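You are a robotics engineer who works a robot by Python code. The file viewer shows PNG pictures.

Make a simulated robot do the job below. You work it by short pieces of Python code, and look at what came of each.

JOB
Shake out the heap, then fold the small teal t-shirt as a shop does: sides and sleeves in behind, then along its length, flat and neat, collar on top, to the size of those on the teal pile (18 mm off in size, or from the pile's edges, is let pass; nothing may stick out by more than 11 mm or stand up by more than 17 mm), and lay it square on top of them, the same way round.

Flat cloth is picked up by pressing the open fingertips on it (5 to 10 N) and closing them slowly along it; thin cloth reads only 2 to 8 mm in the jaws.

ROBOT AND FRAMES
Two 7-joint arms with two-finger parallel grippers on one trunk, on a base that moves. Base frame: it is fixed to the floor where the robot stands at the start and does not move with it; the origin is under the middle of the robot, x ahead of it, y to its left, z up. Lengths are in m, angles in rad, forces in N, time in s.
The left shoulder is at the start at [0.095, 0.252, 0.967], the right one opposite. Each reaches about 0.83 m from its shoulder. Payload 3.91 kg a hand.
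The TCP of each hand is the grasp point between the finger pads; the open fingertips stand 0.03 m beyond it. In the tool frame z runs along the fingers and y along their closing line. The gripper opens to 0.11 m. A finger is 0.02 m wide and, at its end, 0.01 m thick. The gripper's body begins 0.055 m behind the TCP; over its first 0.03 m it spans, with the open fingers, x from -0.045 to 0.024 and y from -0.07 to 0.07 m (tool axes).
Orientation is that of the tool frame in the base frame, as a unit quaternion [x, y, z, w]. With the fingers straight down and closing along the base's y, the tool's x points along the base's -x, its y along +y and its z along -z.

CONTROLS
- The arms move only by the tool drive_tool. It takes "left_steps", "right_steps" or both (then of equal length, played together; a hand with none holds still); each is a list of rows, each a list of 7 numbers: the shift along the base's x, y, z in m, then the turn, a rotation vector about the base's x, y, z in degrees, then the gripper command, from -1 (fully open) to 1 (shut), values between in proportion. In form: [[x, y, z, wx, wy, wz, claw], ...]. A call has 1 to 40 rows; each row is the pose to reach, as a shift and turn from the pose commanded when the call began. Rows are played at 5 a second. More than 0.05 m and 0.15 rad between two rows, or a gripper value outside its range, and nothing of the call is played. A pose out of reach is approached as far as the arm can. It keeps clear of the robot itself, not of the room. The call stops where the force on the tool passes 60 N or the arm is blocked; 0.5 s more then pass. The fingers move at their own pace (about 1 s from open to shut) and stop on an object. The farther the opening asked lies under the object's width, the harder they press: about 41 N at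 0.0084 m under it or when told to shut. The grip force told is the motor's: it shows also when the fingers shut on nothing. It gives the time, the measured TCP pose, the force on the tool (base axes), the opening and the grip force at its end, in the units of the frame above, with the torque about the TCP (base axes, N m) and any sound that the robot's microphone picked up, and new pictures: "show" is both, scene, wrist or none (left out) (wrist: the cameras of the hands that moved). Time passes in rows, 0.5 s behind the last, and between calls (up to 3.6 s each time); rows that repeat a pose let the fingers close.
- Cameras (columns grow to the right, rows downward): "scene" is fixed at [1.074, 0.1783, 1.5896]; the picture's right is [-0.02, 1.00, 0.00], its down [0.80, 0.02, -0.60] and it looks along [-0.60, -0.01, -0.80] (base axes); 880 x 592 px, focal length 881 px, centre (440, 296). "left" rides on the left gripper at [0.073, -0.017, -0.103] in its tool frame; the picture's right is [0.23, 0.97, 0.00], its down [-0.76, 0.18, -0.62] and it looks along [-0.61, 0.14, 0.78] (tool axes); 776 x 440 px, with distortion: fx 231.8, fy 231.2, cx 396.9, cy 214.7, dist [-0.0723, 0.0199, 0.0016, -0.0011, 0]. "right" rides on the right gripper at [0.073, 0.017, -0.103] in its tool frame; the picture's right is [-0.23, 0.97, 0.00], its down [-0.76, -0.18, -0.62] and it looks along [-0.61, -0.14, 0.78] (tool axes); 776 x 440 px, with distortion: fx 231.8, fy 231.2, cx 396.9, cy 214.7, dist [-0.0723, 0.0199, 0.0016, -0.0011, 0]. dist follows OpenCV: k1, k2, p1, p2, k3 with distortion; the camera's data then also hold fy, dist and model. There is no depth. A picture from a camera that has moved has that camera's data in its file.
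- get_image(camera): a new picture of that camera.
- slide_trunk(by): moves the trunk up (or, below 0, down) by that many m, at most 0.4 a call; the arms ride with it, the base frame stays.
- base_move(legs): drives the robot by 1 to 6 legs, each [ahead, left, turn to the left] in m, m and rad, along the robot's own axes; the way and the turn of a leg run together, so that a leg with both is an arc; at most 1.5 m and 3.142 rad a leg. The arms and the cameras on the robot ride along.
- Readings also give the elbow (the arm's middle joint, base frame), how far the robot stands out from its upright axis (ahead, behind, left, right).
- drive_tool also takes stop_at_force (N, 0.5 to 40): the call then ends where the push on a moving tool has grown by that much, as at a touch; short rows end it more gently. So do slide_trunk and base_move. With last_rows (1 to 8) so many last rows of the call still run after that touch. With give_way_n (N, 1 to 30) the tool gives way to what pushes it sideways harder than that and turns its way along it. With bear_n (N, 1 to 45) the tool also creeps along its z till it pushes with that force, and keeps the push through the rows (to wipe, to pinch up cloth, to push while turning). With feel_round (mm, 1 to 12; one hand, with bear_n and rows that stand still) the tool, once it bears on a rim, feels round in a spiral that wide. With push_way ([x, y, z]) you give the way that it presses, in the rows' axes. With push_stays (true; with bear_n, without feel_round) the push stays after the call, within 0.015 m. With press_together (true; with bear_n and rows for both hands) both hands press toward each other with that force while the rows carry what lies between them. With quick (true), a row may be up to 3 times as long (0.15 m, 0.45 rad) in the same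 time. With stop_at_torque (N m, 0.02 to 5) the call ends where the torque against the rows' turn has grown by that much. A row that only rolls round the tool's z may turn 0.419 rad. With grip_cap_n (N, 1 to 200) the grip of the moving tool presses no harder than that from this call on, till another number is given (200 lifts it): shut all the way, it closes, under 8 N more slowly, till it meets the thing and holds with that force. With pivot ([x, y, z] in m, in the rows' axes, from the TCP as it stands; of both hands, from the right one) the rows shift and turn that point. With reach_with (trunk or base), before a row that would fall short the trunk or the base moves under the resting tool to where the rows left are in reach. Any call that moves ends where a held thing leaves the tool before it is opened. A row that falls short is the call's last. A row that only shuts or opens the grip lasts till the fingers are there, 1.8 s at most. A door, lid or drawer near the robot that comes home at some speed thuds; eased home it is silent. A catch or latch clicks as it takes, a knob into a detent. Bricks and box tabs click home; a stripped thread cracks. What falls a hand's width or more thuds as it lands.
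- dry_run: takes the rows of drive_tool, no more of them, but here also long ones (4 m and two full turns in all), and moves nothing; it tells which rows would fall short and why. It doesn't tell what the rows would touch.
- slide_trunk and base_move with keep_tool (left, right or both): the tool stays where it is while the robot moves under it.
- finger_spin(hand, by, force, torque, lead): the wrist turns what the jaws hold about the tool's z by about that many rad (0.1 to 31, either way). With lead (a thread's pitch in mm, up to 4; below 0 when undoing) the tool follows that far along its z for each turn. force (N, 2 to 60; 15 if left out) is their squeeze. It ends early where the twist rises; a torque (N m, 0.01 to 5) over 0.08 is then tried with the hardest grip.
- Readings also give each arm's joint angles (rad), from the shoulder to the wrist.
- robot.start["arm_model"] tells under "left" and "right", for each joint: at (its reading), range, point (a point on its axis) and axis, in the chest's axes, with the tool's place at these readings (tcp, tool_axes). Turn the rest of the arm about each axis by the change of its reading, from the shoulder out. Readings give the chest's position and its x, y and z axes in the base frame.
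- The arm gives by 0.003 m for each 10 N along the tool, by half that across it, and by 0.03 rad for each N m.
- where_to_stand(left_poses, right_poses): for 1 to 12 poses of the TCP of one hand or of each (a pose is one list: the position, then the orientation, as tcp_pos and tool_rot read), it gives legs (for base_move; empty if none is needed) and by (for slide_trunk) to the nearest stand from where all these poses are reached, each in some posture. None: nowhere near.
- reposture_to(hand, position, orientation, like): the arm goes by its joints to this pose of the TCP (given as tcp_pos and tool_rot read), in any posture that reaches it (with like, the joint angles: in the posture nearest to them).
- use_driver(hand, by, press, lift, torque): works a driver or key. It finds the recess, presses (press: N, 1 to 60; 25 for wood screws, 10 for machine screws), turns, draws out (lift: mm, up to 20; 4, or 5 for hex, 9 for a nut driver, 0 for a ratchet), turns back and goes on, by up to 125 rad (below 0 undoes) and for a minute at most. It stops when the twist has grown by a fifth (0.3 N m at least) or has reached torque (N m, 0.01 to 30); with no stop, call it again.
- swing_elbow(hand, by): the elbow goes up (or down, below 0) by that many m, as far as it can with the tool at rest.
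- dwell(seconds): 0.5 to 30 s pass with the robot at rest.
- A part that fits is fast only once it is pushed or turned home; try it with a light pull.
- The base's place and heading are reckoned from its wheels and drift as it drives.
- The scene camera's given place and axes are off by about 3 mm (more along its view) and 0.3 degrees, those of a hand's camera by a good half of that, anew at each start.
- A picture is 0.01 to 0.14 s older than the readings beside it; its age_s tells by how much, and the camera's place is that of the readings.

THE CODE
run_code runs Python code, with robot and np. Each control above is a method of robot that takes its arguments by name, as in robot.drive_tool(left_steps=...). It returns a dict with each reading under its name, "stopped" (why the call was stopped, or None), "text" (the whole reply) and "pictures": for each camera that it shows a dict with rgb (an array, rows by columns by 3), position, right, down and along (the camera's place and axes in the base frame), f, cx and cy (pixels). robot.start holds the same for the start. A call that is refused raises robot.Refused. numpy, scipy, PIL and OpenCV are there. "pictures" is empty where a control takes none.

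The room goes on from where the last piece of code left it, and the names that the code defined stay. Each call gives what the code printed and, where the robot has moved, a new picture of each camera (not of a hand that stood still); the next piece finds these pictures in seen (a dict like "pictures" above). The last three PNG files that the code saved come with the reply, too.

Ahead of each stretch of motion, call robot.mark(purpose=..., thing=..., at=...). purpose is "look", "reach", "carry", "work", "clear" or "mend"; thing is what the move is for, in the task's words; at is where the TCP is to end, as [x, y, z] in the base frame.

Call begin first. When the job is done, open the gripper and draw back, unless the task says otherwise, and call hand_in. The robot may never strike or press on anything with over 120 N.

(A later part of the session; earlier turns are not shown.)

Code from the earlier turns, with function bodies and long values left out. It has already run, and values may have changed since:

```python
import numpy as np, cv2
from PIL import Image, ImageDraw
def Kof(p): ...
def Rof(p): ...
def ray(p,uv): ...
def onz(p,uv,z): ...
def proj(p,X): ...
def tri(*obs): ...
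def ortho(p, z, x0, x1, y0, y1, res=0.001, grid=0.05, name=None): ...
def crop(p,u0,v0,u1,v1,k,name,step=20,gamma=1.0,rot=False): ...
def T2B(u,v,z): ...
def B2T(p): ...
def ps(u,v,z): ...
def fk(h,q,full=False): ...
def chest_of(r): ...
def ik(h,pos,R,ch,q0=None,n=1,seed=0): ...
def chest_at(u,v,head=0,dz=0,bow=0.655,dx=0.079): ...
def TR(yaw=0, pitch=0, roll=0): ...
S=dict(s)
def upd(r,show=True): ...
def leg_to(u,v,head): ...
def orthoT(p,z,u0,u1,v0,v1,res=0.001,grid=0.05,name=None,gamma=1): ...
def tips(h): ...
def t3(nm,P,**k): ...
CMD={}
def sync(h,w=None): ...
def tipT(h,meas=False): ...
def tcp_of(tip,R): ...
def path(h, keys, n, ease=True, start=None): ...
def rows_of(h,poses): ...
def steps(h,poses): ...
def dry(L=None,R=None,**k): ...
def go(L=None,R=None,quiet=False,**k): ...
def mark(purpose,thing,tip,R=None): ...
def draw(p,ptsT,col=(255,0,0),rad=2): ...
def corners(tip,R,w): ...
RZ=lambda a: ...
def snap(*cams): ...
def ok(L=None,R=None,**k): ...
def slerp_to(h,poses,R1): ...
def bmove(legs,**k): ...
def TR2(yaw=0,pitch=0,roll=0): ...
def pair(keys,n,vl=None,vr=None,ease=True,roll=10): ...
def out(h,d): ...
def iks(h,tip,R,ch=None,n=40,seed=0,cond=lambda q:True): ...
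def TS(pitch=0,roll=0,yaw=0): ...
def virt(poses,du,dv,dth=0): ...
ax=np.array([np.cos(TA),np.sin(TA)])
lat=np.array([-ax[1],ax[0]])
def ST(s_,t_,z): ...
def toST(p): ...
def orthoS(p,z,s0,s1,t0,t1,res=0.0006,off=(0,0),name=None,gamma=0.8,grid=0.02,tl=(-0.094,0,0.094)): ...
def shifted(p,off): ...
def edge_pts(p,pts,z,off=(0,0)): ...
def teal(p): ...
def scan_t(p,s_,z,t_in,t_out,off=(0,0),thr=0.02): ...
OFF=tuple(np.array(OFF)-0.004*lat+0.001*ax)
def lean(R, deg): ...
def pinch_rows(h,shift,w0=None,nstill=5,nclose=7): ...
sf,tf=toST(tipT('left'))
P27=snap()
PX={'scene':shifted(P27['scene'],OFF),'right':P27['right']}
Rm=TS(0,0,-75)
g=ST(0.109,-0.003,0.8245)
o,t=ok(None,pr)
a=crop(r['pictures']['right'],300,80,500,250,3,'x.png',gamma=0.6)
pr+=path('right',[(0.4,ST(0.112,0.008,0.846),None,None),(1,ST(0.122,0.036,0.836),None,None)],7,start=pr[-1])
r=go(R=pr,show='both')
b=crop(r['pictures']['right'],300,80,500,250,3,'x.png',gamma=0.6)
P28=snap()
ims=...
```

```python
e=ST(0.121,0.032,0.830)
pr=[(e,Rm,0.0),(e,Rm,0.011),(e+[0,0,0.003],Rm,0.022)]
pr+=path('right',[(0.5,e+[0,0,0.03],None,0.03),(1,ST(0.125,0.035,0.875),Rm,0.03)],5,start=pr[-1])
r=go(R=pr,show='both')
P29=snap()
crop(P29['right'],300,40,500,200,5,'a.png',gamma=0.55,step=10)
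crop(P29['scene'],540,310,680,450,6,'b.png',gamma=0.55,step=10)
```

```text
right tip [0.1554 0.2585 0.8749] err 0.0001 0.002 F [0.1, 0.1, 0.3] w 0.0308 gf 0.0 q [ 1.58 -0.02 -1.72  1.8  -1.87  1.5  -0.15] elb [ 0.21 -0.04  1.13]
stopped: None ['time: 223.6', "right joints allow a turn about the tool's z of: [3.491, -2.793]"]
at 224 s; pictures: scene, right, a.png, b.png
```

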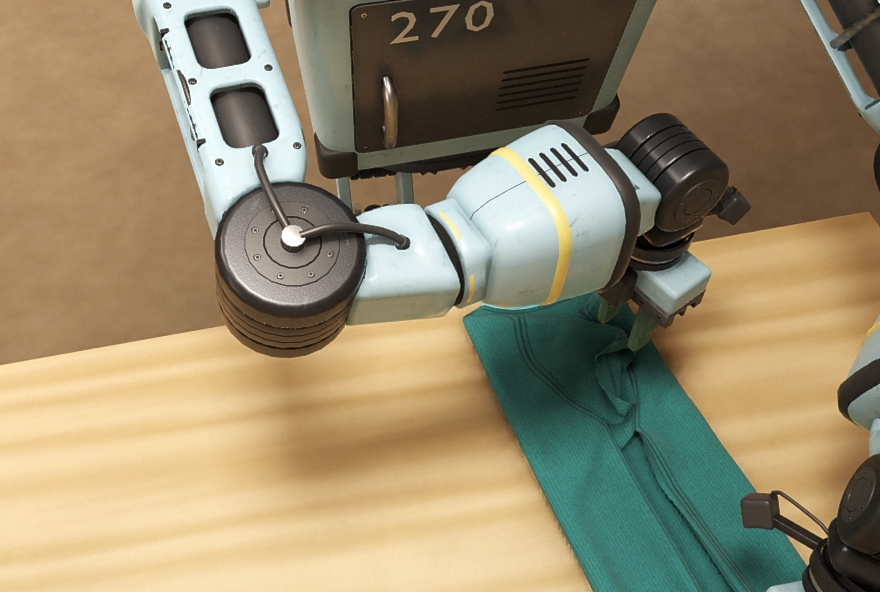

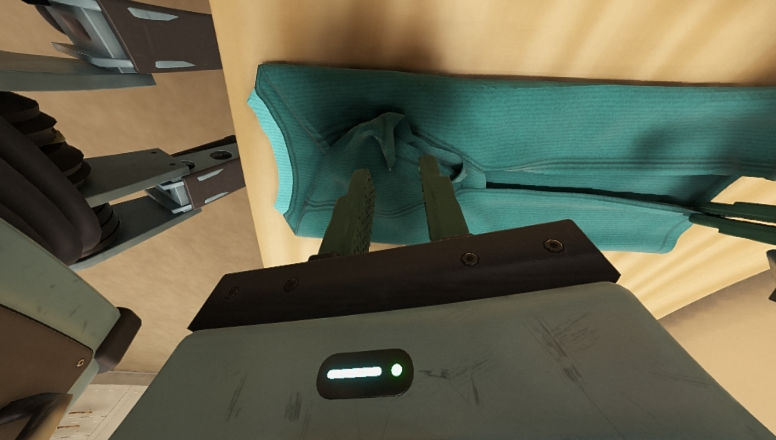

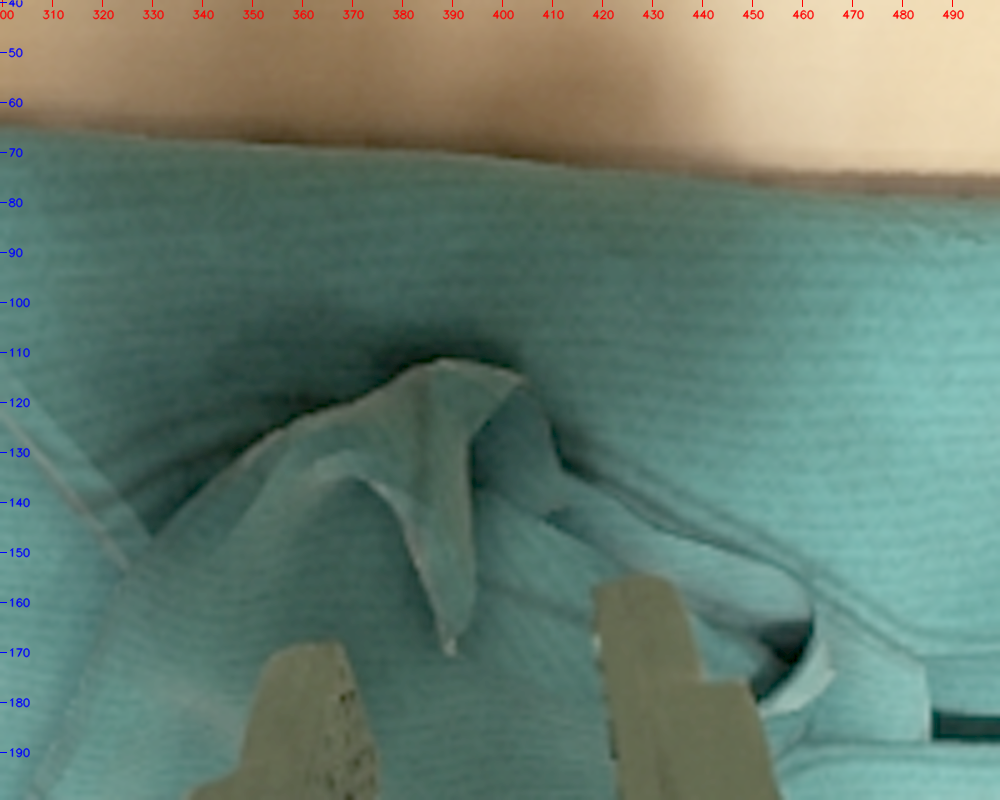

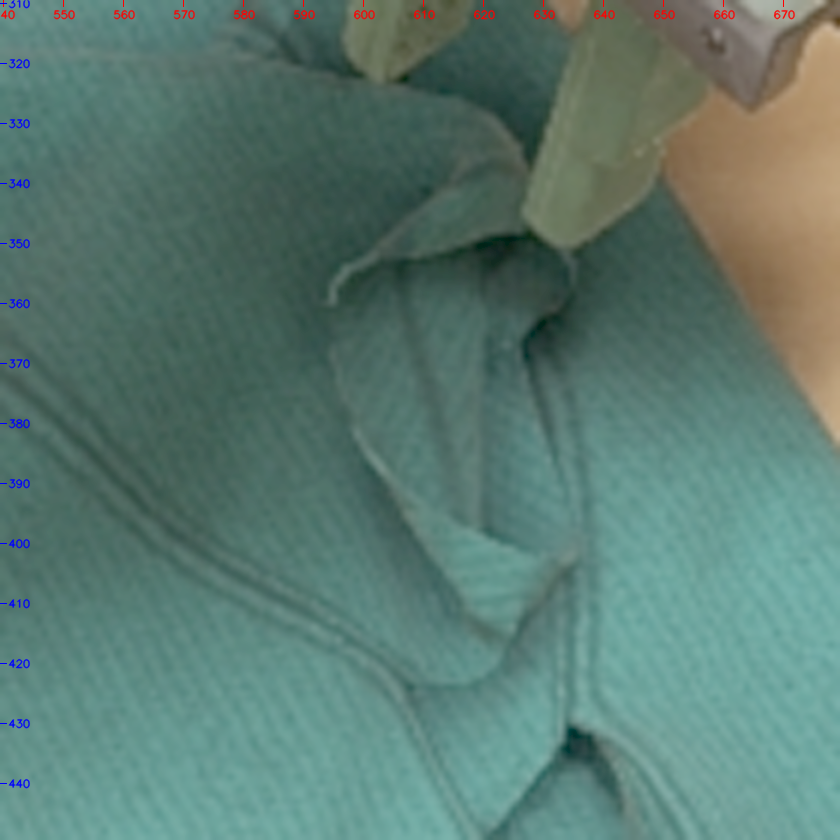

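```python
PX={'scene':shifted(P29['scene'],OFF),'right':P29['right']}
for nm,a,b in[('cusp',(595,359),(389.5,171)),('peak',(617,336),(369,131)),('rim',(623,349),(394,127)),('low',(627,366),(411,132)),('underarm',(623,416),(466,172)),('ua2',(636,401),(461,160))]:
    X,e=tri((PX['scene'],a),(PX['right'],b)); T=B2T(X); print(nm,toST(T),round(T[2],4),e)
for z in(0.822,0.832): print(z,edge_pts(P29['right'],[(403,115),(388,111),(370,120),(350,128),(330,147)],z))
print([(s_,round(float(scan_t(P29['scene'],s_,0.811,-0.06,-0.13,OFF)),4)) for s_ in(0.04,0.08,0.12,0.16,0.2,0.24,0.28)])
print([(s_,round(float(scan_t(P29['right'],s_,0.811,0.07,0.13)),4)) for s_ in(0.04,0.08,0.12,0.16,0.2,0.24,0.28,0.36)])
print([(s_,round(float(scan_t(P29['scene'],s_,0.811,0.07,0.13,OFF)),4)) for s_ in(0.16,0.2,0.24,0.28)])
```

```text
cusp [0.1185 0.0146] 0.8286 [0.0003, 0.0003]
peak [0.1022 0.0492] 0.8293 [0.0001, 0.0001]
rim [0.1193 0.0501] 0.8255 [0.0025, 0.0025]
low [0.1347 0.0457] 0.8197 [0.0007, 0.0007]
underarm [0.1864 0.0122] 0.8226 [0.0009, 0.0009]
ua2 [0.1783 0.0282] 0.8302 [0.0007, 0.0007]
0.822 [[0.1281 0.0601]
 [0.1165 0.0627]
 [0.1024 0.0555]
 [0.0861 0.0488]
 [0.0678 0.0324]]
0.832 [[0.1278 0.0627]
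 [0.1168 0.0652]
 [0.1035 0.0584]
 [0.0881 0.0521]
 [0.0707 0.0365]]
[(0.04, -0.0889), (0.08, -0.0907), (0.12, -0.0921), (0.16, -0.0928), (0.2, -0.0932), (0.24, -0.0933), (0.28, -0.0932)]
[(0.04, 0.0923), (0.08, 0.09), (0.12, 0.0888), (0.16, 0.0868), (0.2, 0.0864), (0.24, 0.088), (0.28, 0.0894), (0.36, 0.0902)]
[(0.16, 0.088), (0.2, 0.09), (0.24, 0.0906), (0.28, 0.0933)]
at 224 s; pictures: none, as the robot has not moved
```

```python
Rm=TS(0,0,12); g=ST(0.114,0.0595,0.8185)
pr=path('right',[(0.8,g+[0,0,0.035],Rm,0.03),(1,g,Rm,0.03)],17)
o,t=ok(None,pr); print(t[:200],steps('right',pr))
if o:
    mark('mend','the curled right cuff',g,Rm)
    r=go(R=pr,show='wrist')
    a=crop(r['pictures']['right'],300,80,500,250,4,'x.png',gamma=0.55)
```

```text
every row is in reach (np.float64(0.00977772470530891), 0.14656363509409265)
right tip [0.1406 0.2806 0.8185] err 0.0006 0.004 F [0.2, -0.2, 0.3] w 0.0296 gf 0.1 q [ 1.6  -0.13 -1.92  1.68 -1.86  1.29 -1.62] elb [ 0.21 -0.01  1.13]
stopped: None ['time: 227.6', "right joints allow a turn about the tool's z of: [5.236, -1.396]"]
at 228 s; pictures: scene, right, x.png
```

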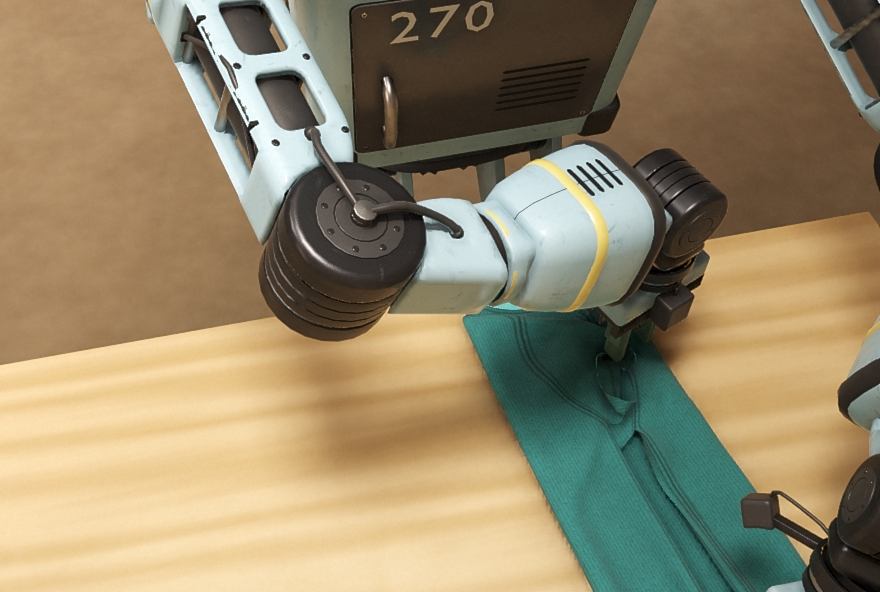

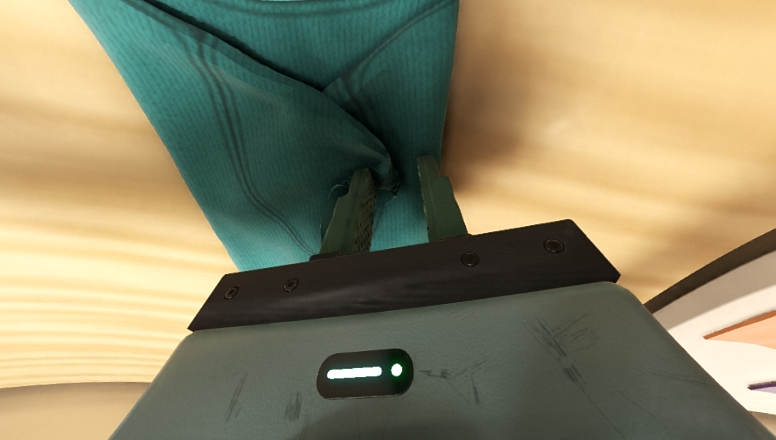

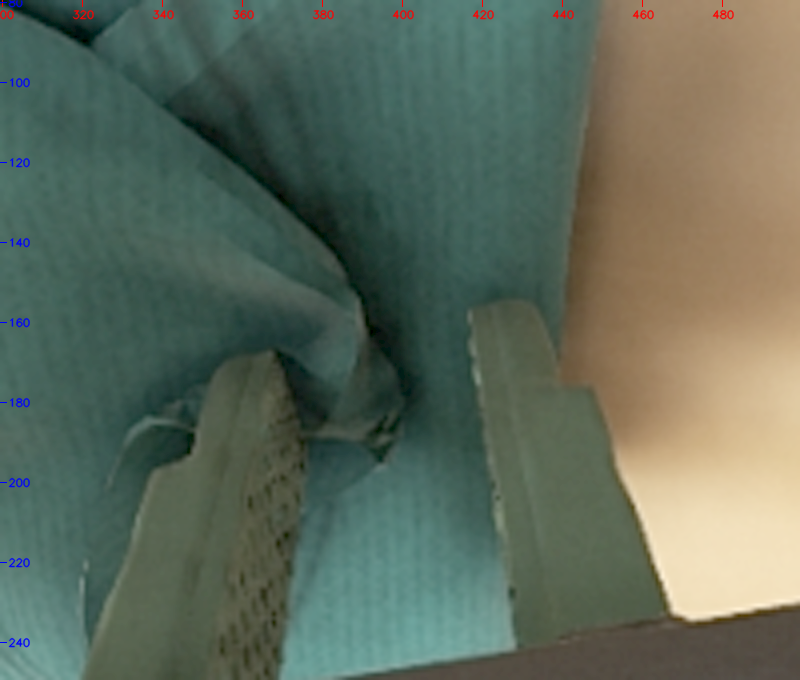

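```python
pr=[(g-np.r_[0.010*f*lat,0],Rm,w) for f,w in[(.25,0.022),(.5,0.015),(.75,0.008),(1,0),(1,0)]]
pr+=path('right',[(0.4,ST(0.106,0.030,0.865),TS(3,0,12),None),(0.75,ST(0.10,-0.025,0.912),TS(8,0,8),None),(1,ST(0.098,-0.08,0.93),TS(12,0,2),None)],12,start=pr[-1])
o,t=ok(None,pr); print(t[:200],steps('right',pr))
if o:
    r=go(R=pr,show='both')
    crop(r['pictures']['scene'],440,270,660,470,4,'x.png',gamma=0.55)
```

```text
every row is in reach (np.float64(0.02391449267690026), 0.04087408049493642)
right tip [0.1471 0.141  0.9302] err 0.0002 0.004 F [0.6, 0.0, 0.1] w 0.0023 gf 14.2 q [ 1.84  0.28 -1.85  2.34 -1.98  1.45 -1.23] elb [ 0.22 -0.14  1.21]
stopped: None ['time: 231.7', "right joints allow a turn about the tool's z of: [4.538, -1.92]"]
at 232 s; pictures: scene, right, x.png
```

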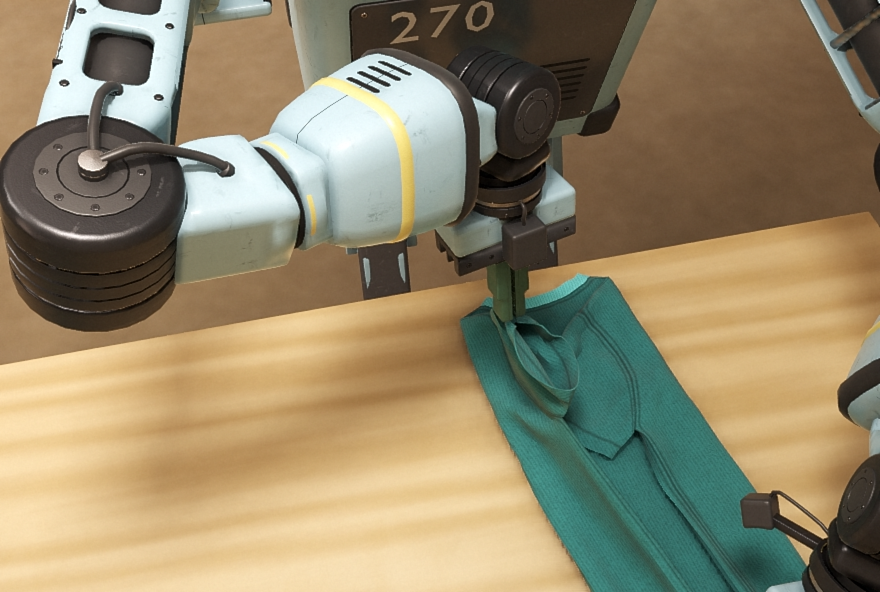

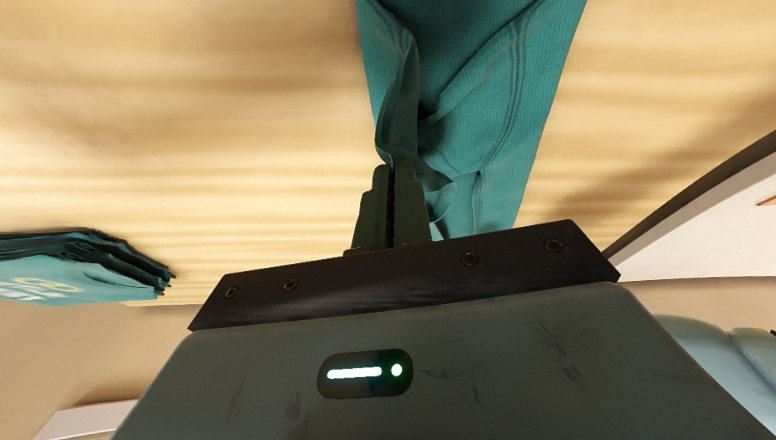

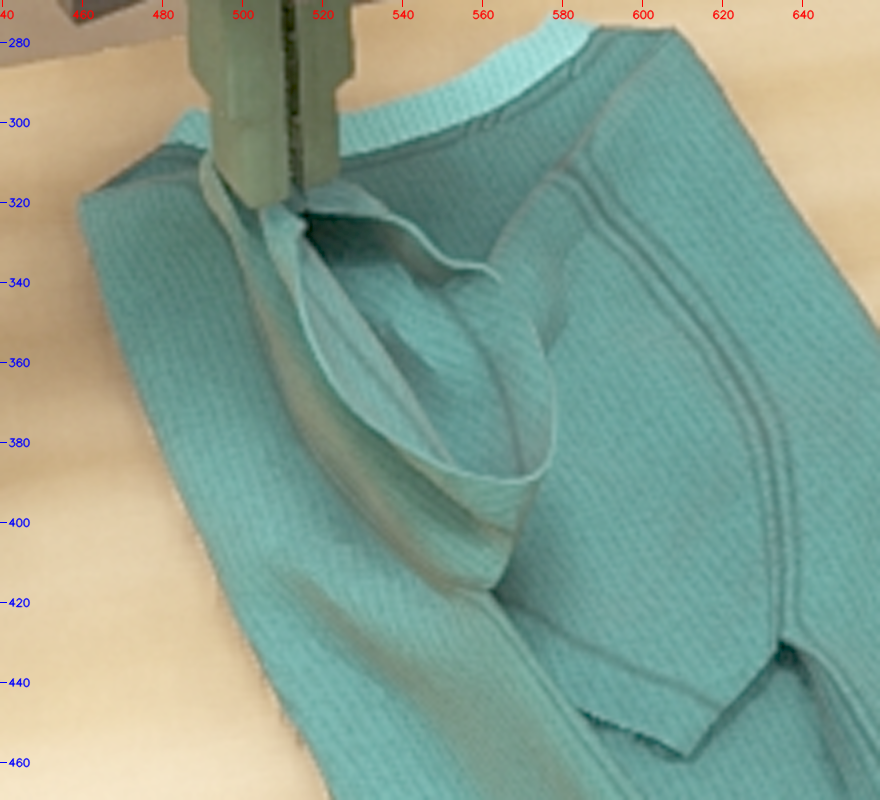

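```python
pr=path('right',[(0.35,ST(0.097,-0.03,0.915),TS(10,-2,15),None),(0.7,ST(0.097,0.018,0.875),TS(8,-5,30),None),(1,ST(0.098,0.040,0.830),TS(6,-6,40),None)],12)
o,t=ok(None,pr); print(t[:200],steps('right',pr))
if o:
    mark('work','fold the right side and sleeve in',pr[-1][0],pr[-1][1])
    r=go(R=pr,show='both')
    P30=snap()
    print([(s_,round(float(scan_t(P30['scene'],s_,0.811,-0.06,-0.13,OFF)),4)) for s_ in(0.04,0.08,0.12,0.16,0.2,0.24,0.28)])
    crop(P30['scene'],500,280,700,470,4.5,'x.png',gamma=0.55)
```

```text
every row is in reach (np.float64(0.021047558289928183), 0.08423212316913979)
right tip [0.1283 0.2589 0.83  ] err 0.0004 0.005 F [0.2, 0.0, 0.6] w 0.0023 gf 14.0 q [ 1.71 -0.2  -2.01  1.79 -1.88  1.34 -1.92] elb [0.21 0.01 1.16]
stopped: None ['time: 234.8', "right joints allow a turn about the tool's z of: [5.411, -1.047]"]
[(0.04, -0.0942), (0.08, -0.0961), (0.12, -0.0979), (0.16, -0.0979), (0.2, -0.0984), (0.24, -0.0963), (0.28, -0.0944)]
at 235 s; pictures: scene, right, x.png
```

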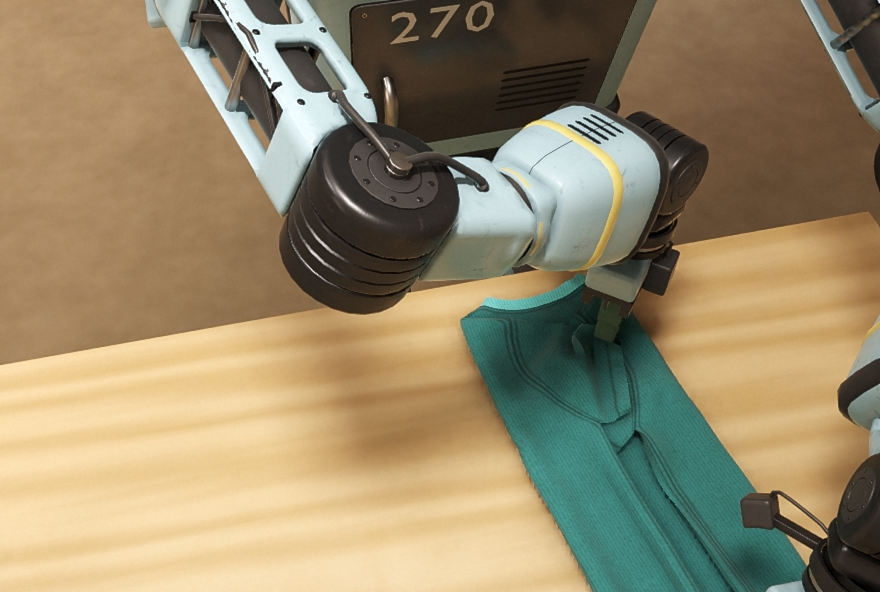

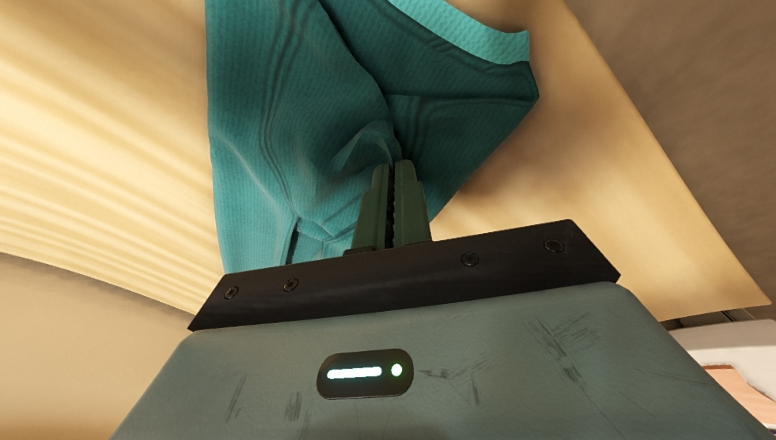

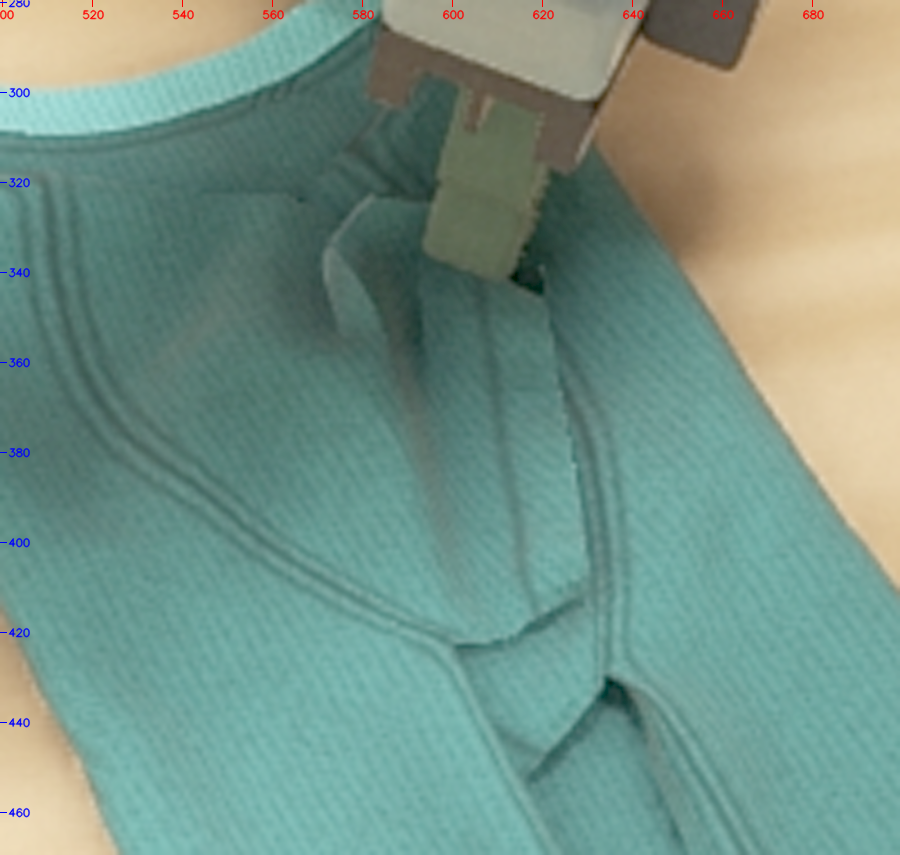

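```python
Rc=CMD['right'][1]; e=ST(0.096,0.045,0.826); yd=B2T(T2B(0,0,0)+Rc.apply([0,1,0]))
Rf=CMD['left'][1]; ef=ST(sf,-0.028,0.815)
pr=path('right',[(1,e,None,None)],2)+[(e,Rc,0.011),(e+0.004*yd+[0,0,0.002],Rc,0.022)]
pl=path('left',[(1,ef,None,None)],2)+[(ef,Rf,0.010),(ef+np.r_[0.004*lat,0.003],Rf,0.02)]
pr+=path('right',[(0.25,e+0.012*yd+[0,0,0.035],None,0.03),(1,ST(0.22,-0.10,0.97),TS(0,6,-40),0.04)],17,start=pr[-1])
pl+=path('left',[(0.25,ST(sf,-0.003,0.85),None,0.03),(1,ST(0.40,0.06,0.97),TS(6,-8,-60),0.04)],17,start=pl[-1])
o,t=ok(pl,pr); print(t[:300],steps('right',pr),steps('left',pl))
if o:
    mark('clear','the folded right side',pr[-1][0],pr[-1][1])
    r=go(L=pl,R=pr)
    P31=snap()
    ims=[orthoS(P31['scene'],0.811,-0.04,0.52,-0.14,0.14,0.0007,OFF),orthoS(P31['right'],0.811,-0.04,0.52,-0.14,0.14,0.0007),orthoS(P31['left'],0.808,-0.04,0.52,-0.14,0.14,0.0007)]
    Image.fromarray(np.hstack(ims)).save('c.png')
```

```text
every row is in reach (np.float64(0.026976309058511023), 0.14542664096285327) (np.float64(0.014567513612113146), 0.10851212815754244)
left tip [0.4235 0.326  0.9702] err 0.0012 0.001 F [0.2, -0.4, -0.1] w 0.0403 gf 0.1 q [ 1.67  0.56 -1.4   1.5   1.38 -1.46  0.02] elb [0.19 0.58 1.17]
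right tip [0.2705 0.1403 0.9696] err 0.0005 0.006 F [0.0, -0.2, 0.5] w 0.0391 gf 0.2 q [ 1.81  0.41 -1.63  1.86 -1.59  1.4  -1.16] elb [ 0.21 -0.18  1.21]
stopped: None ['time: 244.9', "left joints allow a turn about the tool's z of: [2.967, -2.967]", "right joints allow a turn about the tool's z of: [4.189, -1.745]"]
at 245 s; pictures: scene, right, left, c.png
```

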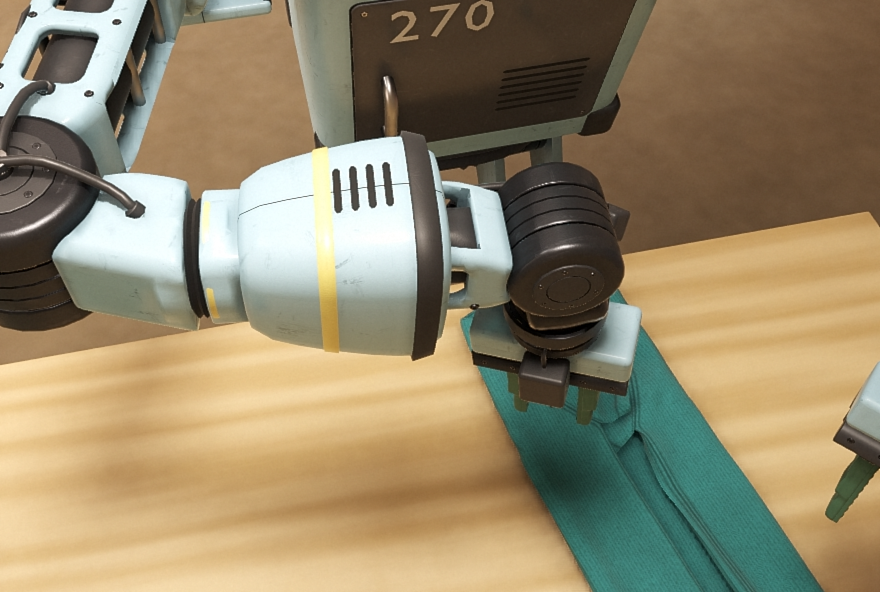

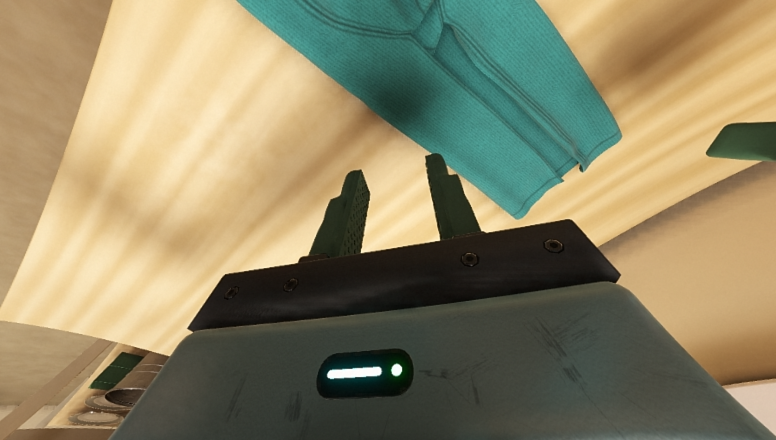

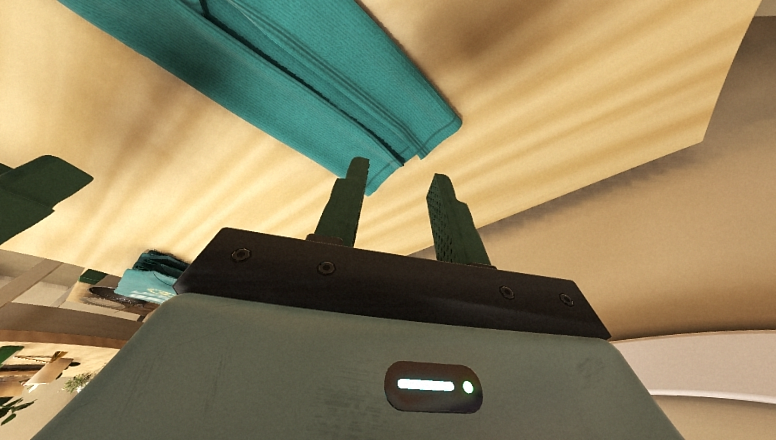

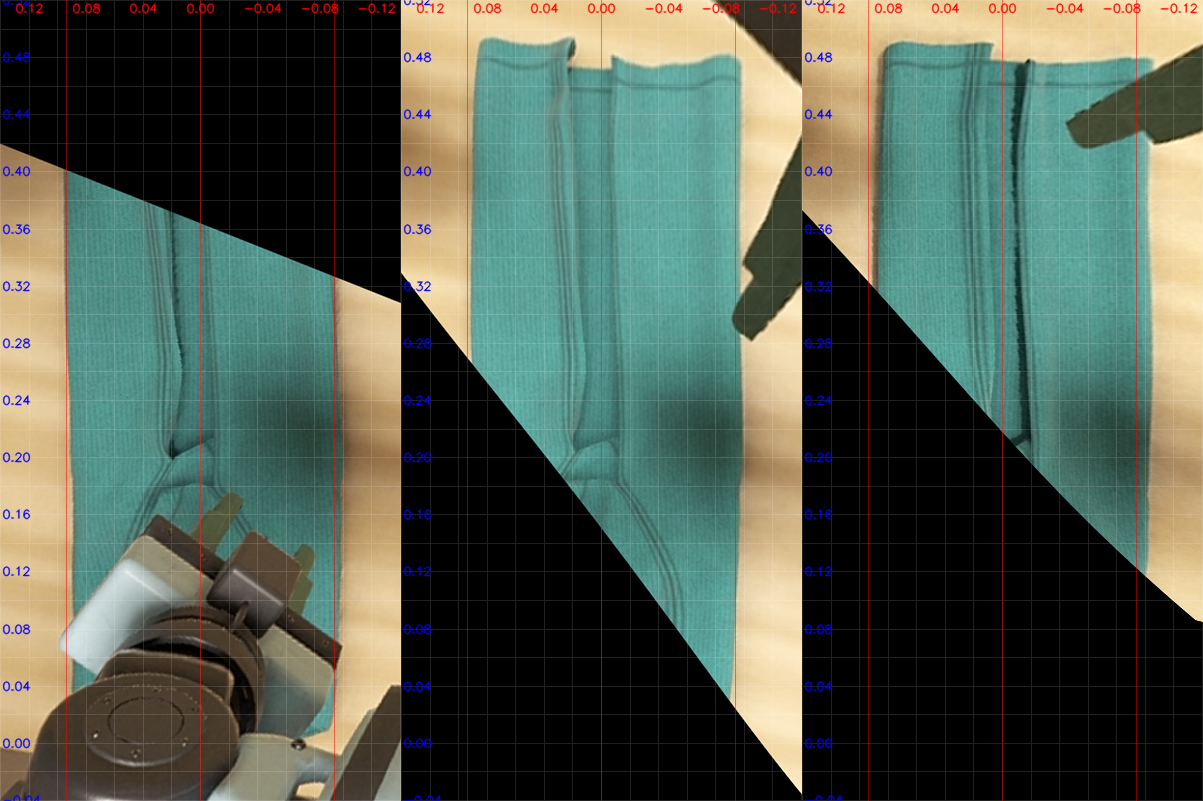

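```python
RHl=TS(-3,-10,-90); RHr=TS(-3,10,-90)
gl=ST(0.4745,0.059,0.812); gr=ST(0.469,-0.072,0.814)
print(gl,gr,B2T(np.r_[S['robot x, y, heading'][:2],0]))
L_=[(ST(0.42,0.07,0.93),RHl,0.045),(gl-[0,0,0.012],RHl,0.045)]; R_=[(ST(0.40,-0.08,0.93),RHr,0.04),(gr-[0,0,0.01],RHr,0.04)]
for du,dv,dth in[(0.03,0.11,0),(0.04,0.11,0),(0.03,0.09,5),(0.03,0.07,9)]:
    print(du,dv,dth,ok(virt(L_,du,dv,dth),virt(R_,du,dv,dth))[1][:420])
```

```text
[0.4967 0.3379 0.812 ] [0.5121 0.2077 0.814 ] [-0.1415  0.1727  0.    ]
0.03 0.11 0 right hand would fall short: row 2 (row 2: the arm is stretched; short by 0.017 m and 0.0 rad; the last pose is in reach with the trunk moved by -0.1 m; with reach_with the robot looks for a place from which the rows are in reach)
0.04 0.11 0 right hand would fall short: row 2 (row 2: the arm is stretched; short by 0.004 m and 0.0 rad; the last pose is in reach with the trunk moved by -0.1 m; with reach_with the robot looks for a place from which the rows are in reach)
0.03 0.09 5 left hand would fall short: row 2 (row 2: the arm is stretched; short by 0.013 m and 0.0 rad; the last pose is in reach with the trunk moved by -0.1 m; with reach_with the robot looks for a place from which the rows are in reach)
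0.03 0.07 9 left hand would fall short: row 2 (row 2: the arm is stretched; short by 0.033 m and 0.0 rad; the last pose is in reach with the trunk moved by -0.15 m; with reach_with the robot looks for a place from which the rows are in reach)
at 245 s; pictures: scene
```

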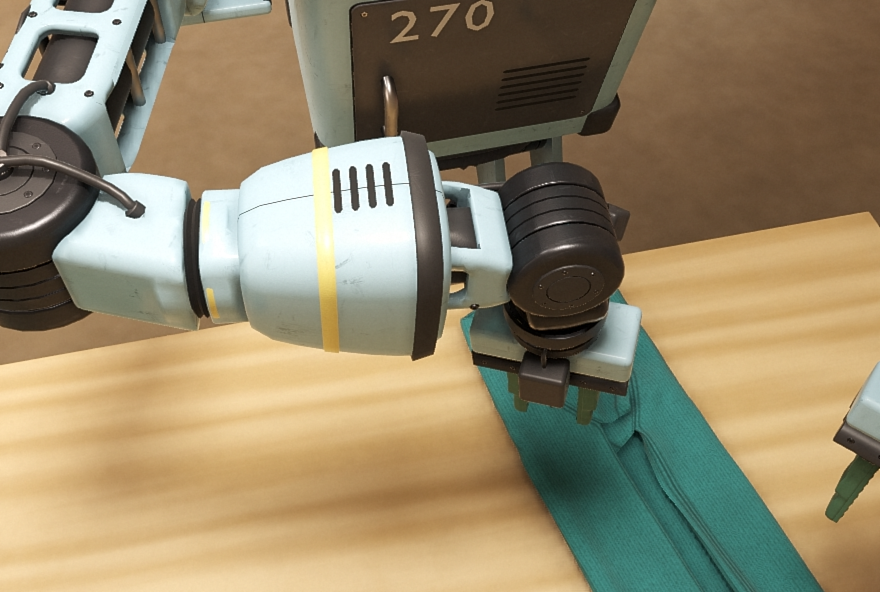

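```python
mark('reach','the hem of the teal t-shirt',gr,RHr)
r=bmove([leg_to(-0.133,0.285,0)])
r=upd(robot.slide_trunk(by=-0.10),show=False); sync('left');sync('right'); print(r['stopped'],B2T(S['chest position']),tipT('left'),tipT('right'))
pl=path('left',[(1,gl+[-0.005,0,0.06],RHl,0.045)],13); pr=path('right',[(1,gr+[-0.005,0,0.06],RHr,0.042)],13)
o,t=ok(pl+[(gl-[0,0,0.012],RHl,0.045)],pr+[(gr-[0,0,0.01],RHr,0.04)]); print(t[:400],steps('right',pr),steps('left',pl))
if o:
    r=go(L=pl,R=pr)
    P32=snap()
    ims=[orthoS(P32['scene'],0.811,-0.04,0.52,-0.14,0.14,0.0007,OFF),orthoS(P32['right'],0.811,-0.04,0.52,-0.14,0.14,0.0007),orthoS(P32['left'],0.808,-0.04,0.52,-0.14,0.14,0.0007)]
    Image.fromarray(np.hstack(ims)).save('c.png')
```

```text
left [0.4312 0.4434 0.9703] [0.2, -0.1, 0.2] 0.0403
right [0.2787 0.2574 0.97  ] [0.2, 0.0, 0.3] 0.0391
base [-0.1302  0.2895  0.    ] 0.1538309960863567 stopped None
None [-0.0817  0.2882  1.1211] [0.4316 0.4418 0.8722] [0.2787 0.2557 0.871 ]
every row is in reach (np.float64(0.023759498089056343), 0.08993115428747506) (np.float64(0.012199975675929156), 0.052811744980929755)
left tip [0.4912 0.3376 0.8708] err 0.0015 0.008 F [0.1, -0.2, 0.2] w 0.0433 gf 0.1 q [ 1.76  0.14 -1.02  1.05  1.18 -1.72 -0.63] elb [0.26 0.56 1.02]
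right tip [0.5074 0.2075 0.8728] err 0.0013 0.002 F [0.1, -0.1, -0.1] w 0.0422 gf 0.1 q [ 1.92  0.18 -1.3   0.88 -1.67  1.62 -1.04] elb [0.27 0.   1.07]
stopped: None ['time: 251.3', "left joints allow a turn about the tool's z of: [2.269, -3.84]", "right joints allow a turn about the tool's z of: [4.014, -1.92]"]
at 251 s; pictures: scene, right, left, c.png
```

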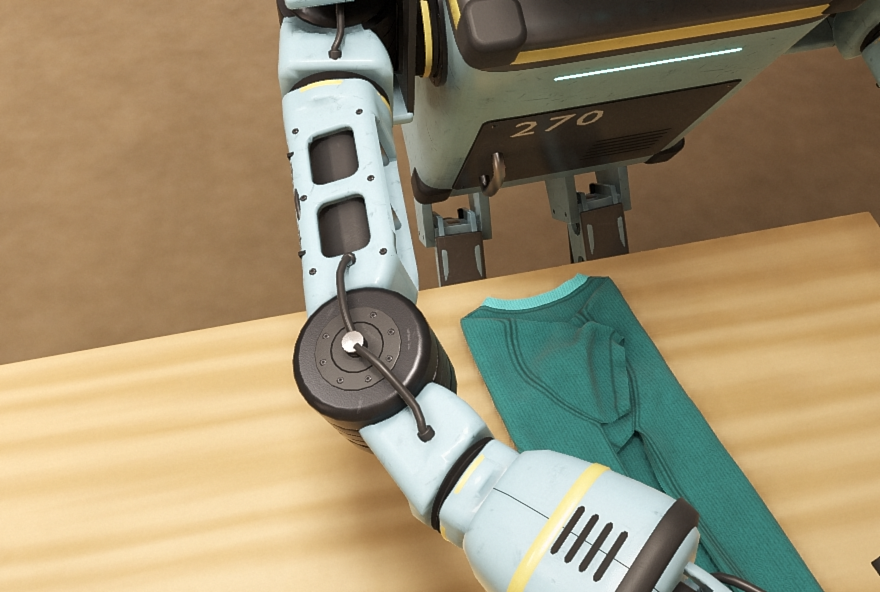

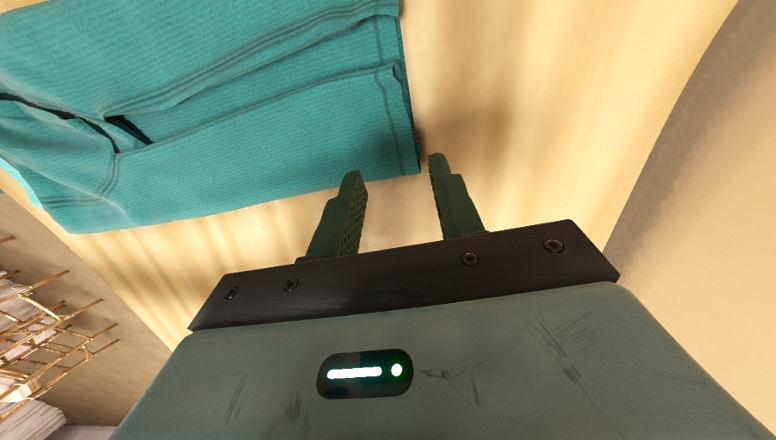

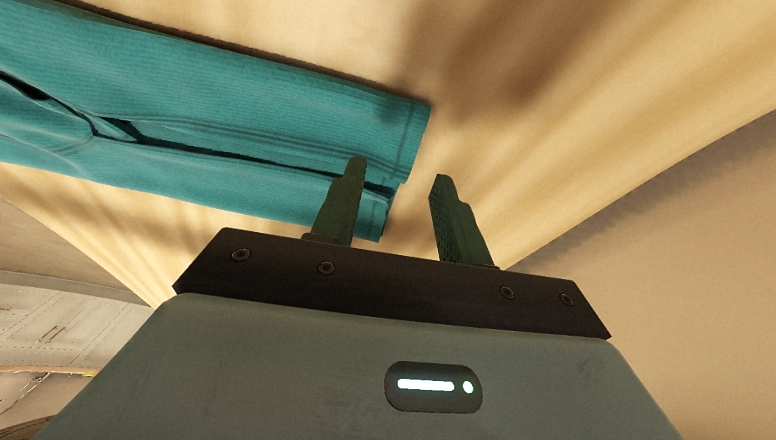

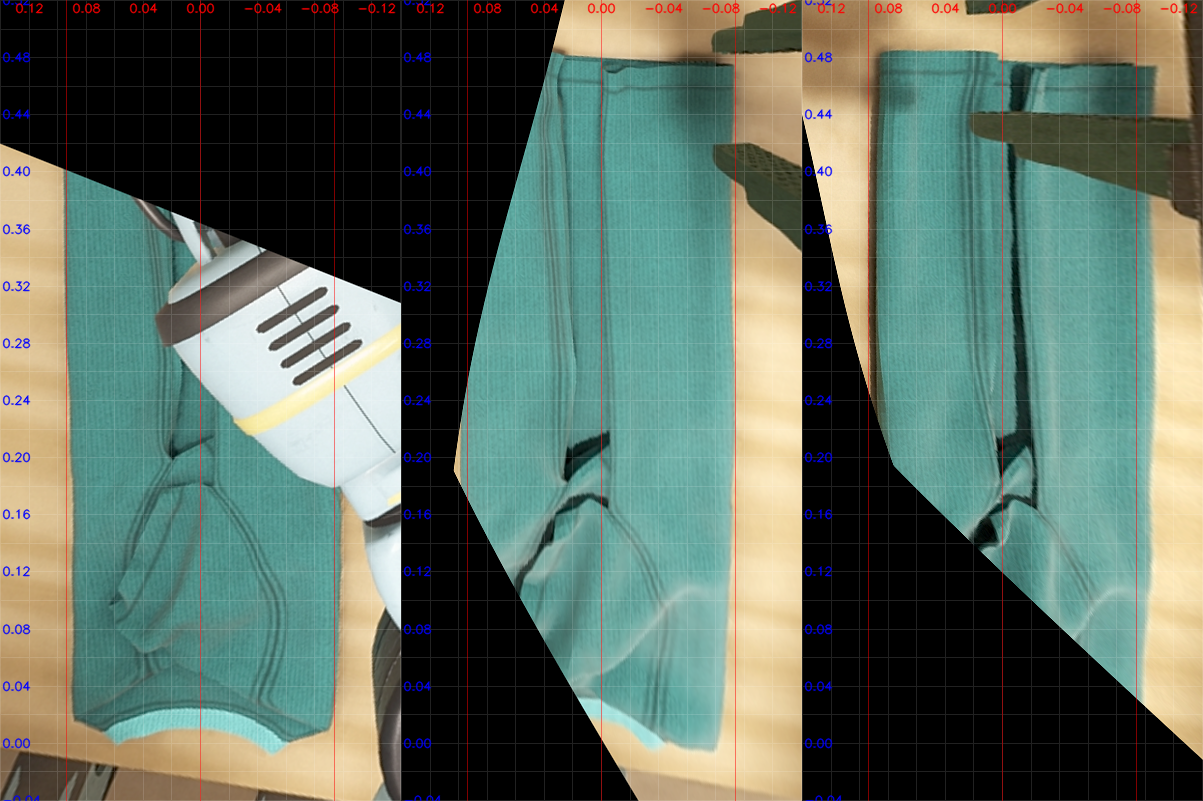

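```python
gl=ST(0.475,0.062,0.812); gr=ST(0.471,-0.069,0.815)
r=go(L=path('left',[(1,gl,RHl,0.045)],5),R=path('right',[(1,gr,RHr,0.042)],5),show='wrist')
a=np.hstack([crop(r['pictures'][c],300,90,500,250,3,'x.png',gamma=0.7) for c in('left','right')])
mark('work','pinch the hem of the teal t-shirt',gr,RHr)
def pinch_rows(h,shift,w0=None,nstill=5,nclose=8):
    p=tipT(h);R=CMD[h][1];w0=CMD[h][2] if w0 is None else w0
    rows=[(p,R,w0)]*nstill
    ws=list(np.linspace(w0,0.011,nclose)[1:])+[0.0]
    for w in ws: rows.append((p+np.r_[np.array(shift)*(1-w/w0),0],R,w))
    return rows+[rows[-1]]*2
r=go(L=pinch_rows('left',-0.017*ax),R=pinch_rows('right',-0.016*ax),bear_n=7,show='wrist')
b=np.hstack([crop(r['pictures'][c],300,90,500,250,3,'x.png',gamma=0.7) for c in('left','right')])
Image.fromarray(np.vstack([a,b])).save('x.png'); print(toST(tipT('left')),toST(tipT('right')))
```

```text
left tip [0.4968 0.341  0.8103] err 0.0017 0.008 F [0.3, -0.3, 0.4] w 0.0433 gf 0.0 q [ 1.69  0.13 -1.04  0.97  1.13 -1.61 -0.7 ] elb [0.25 0.56 1.  ]
right tip [0.514  0.2106 0.8135] err 0.0016 0.002 F [0.0, -0.3, 0.6] w 0.0422 gf 0.0 q [ 1.85  0.13 -1.33  0.76 -1.7   1.53 -1.12] elb [0.26 0.02 1.04]
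stopped: None ['time: 252.7', "left joints allow a turn about the tool's z of: [2.269, -3.84]", "right joints allow a turn about the tool's z of: [4.189, -1.745]"]
left tip [0.4803 0.3359 0.804 ] err 0.0083 0.004 F [1.5, -0.4, 7.4] w 0.0038 gf 41.4 q [ 1.65  0.16 -1.04  1.07  1.12 -1.62 -0.64] elb [0.24 0.57 0.99]
right tip [0.4982 0.2108 0.8087] err 0.0067 0.005 F [1.9, 0.7, 6.5] w 0.0038 gf 9.1 q [ 1.82  0.19 -1.33  0.91 -1.71  1.52 -1.04] elb [0.26 0.   1.04]
stopped: None ['time: 256.1', "left joints allow a turn about the tool's z of: [2.269, -4.014]", "right joints allow a turn about the tool's z of: [4.014, -1.92]"]
[0.458  0.0597] [ 0.4557 -0.0668]
at 256 s; pictures: scene, right, left, x.png
```

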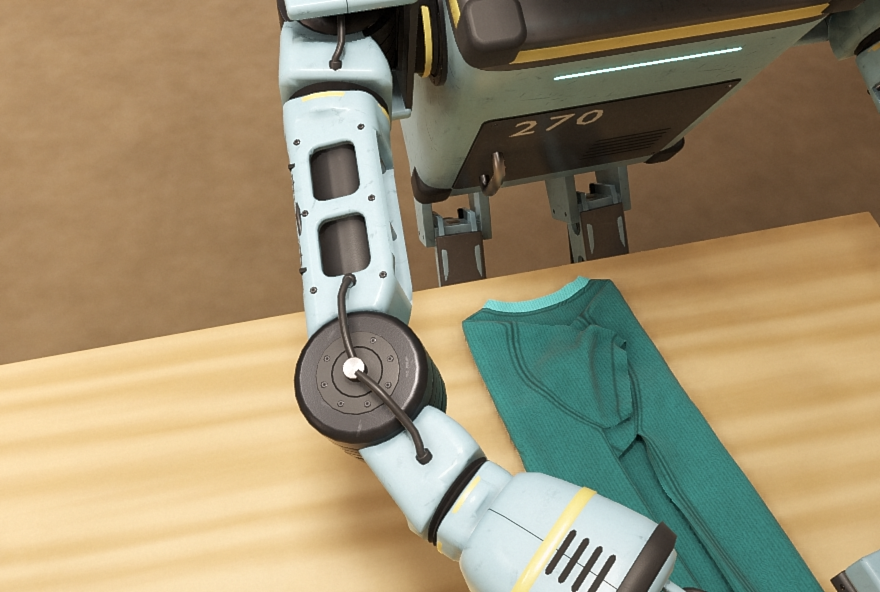

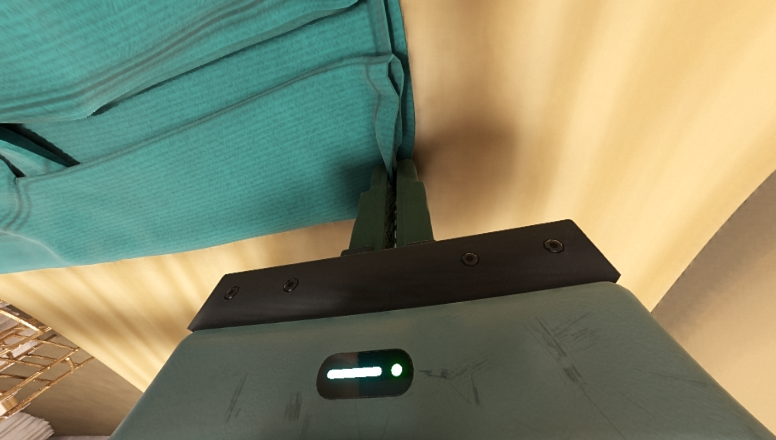

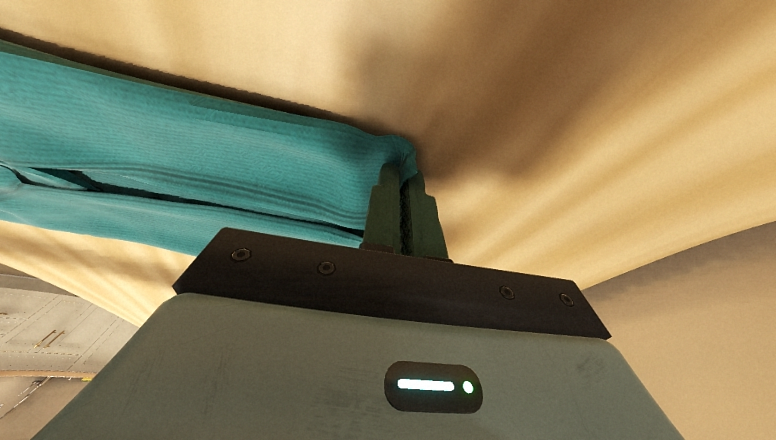

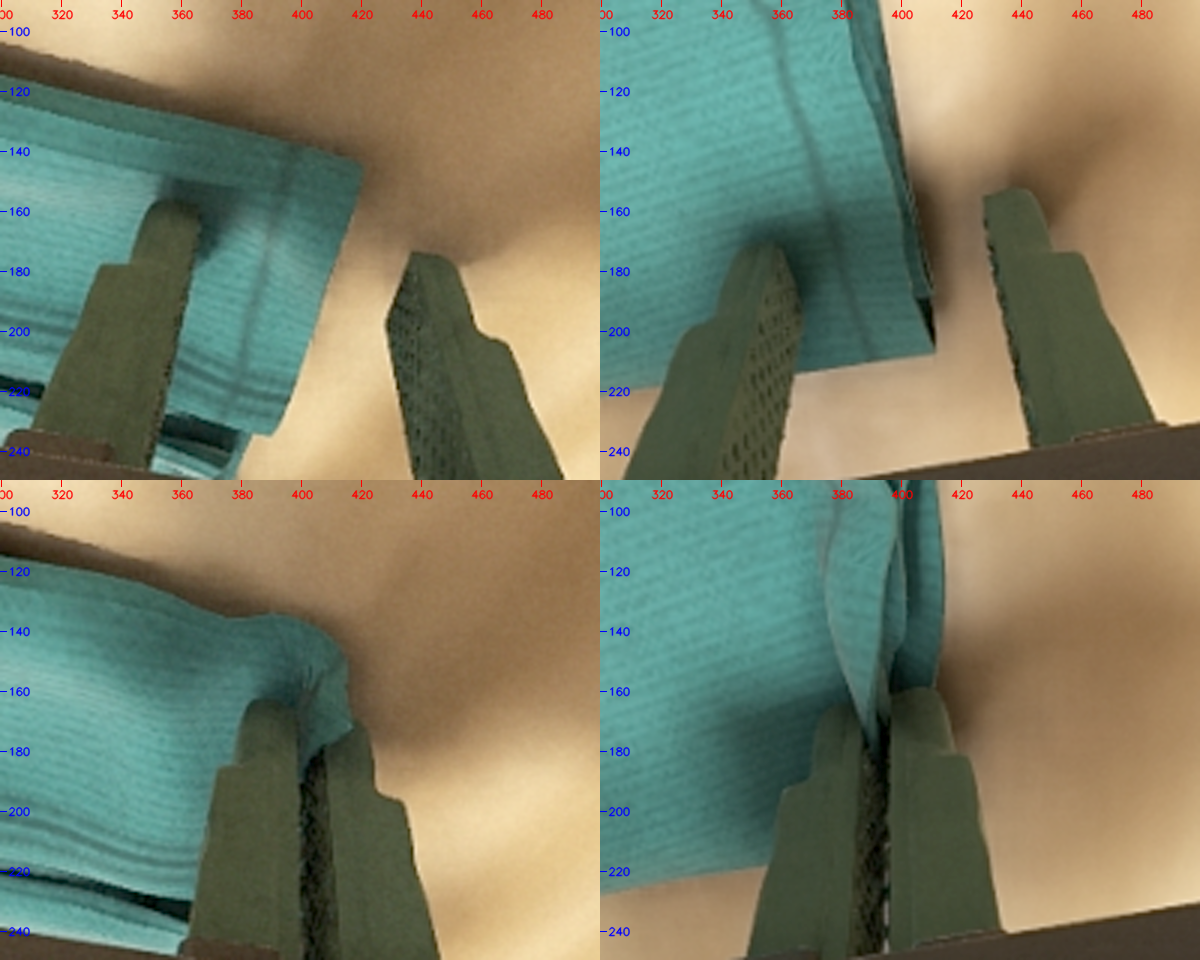

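```python
sl,tl=toST(tipT('left')); sr,tr=toST(tipT('right'))
pl=path('left',[(1,ST(sl-0.008,tl,0.85),TS(3,-10,-90),None)],5); pr=path('right',[(1,ST(sr-0.008,tr,0.854),TS(3,10,-90),None)],5)
mark('work','fold the teal t-shirt along its length',pr[-1][0],pr[-1][1])
r=go(L=pl,R=pr,show='wrist')
b=np.hstack([crop(r['pictures'][c],280,20,500,250,3,'x.png',gamma=0.6) for c in('left','right')]); Image.fromarray(b).save('x.png')
```

```text
left tip [0.471  0.335  0.8462] err 0.0041 0.007 F [0.1, -0.3, 0.1] w 0.0034 gf 41.4 q [ 1.66  0.21 -1.03  1.29  1.08 -1.67 -0.52] elb [0.24 0.59 0.99]
right tip [0.4889 0.2084 0.8499] err 0.0044 0.007 F [-0.2, 0.1, 0.1] w 0.0038 gf 9.0 q [ 1.85  0.31 -1.31  1.17 -1.73  1.52 -0.9 ] elb [ 0.26 -0.04  1.05]
stopped: None ['time: 257.5', "left joints allow a turn about the tool's z of: [2.443, -3.84]", "right joints allow a turn about the tool's z of: [4.014, -2.094]"]
at 258 s; pictures: scene, right, left, x.png
```

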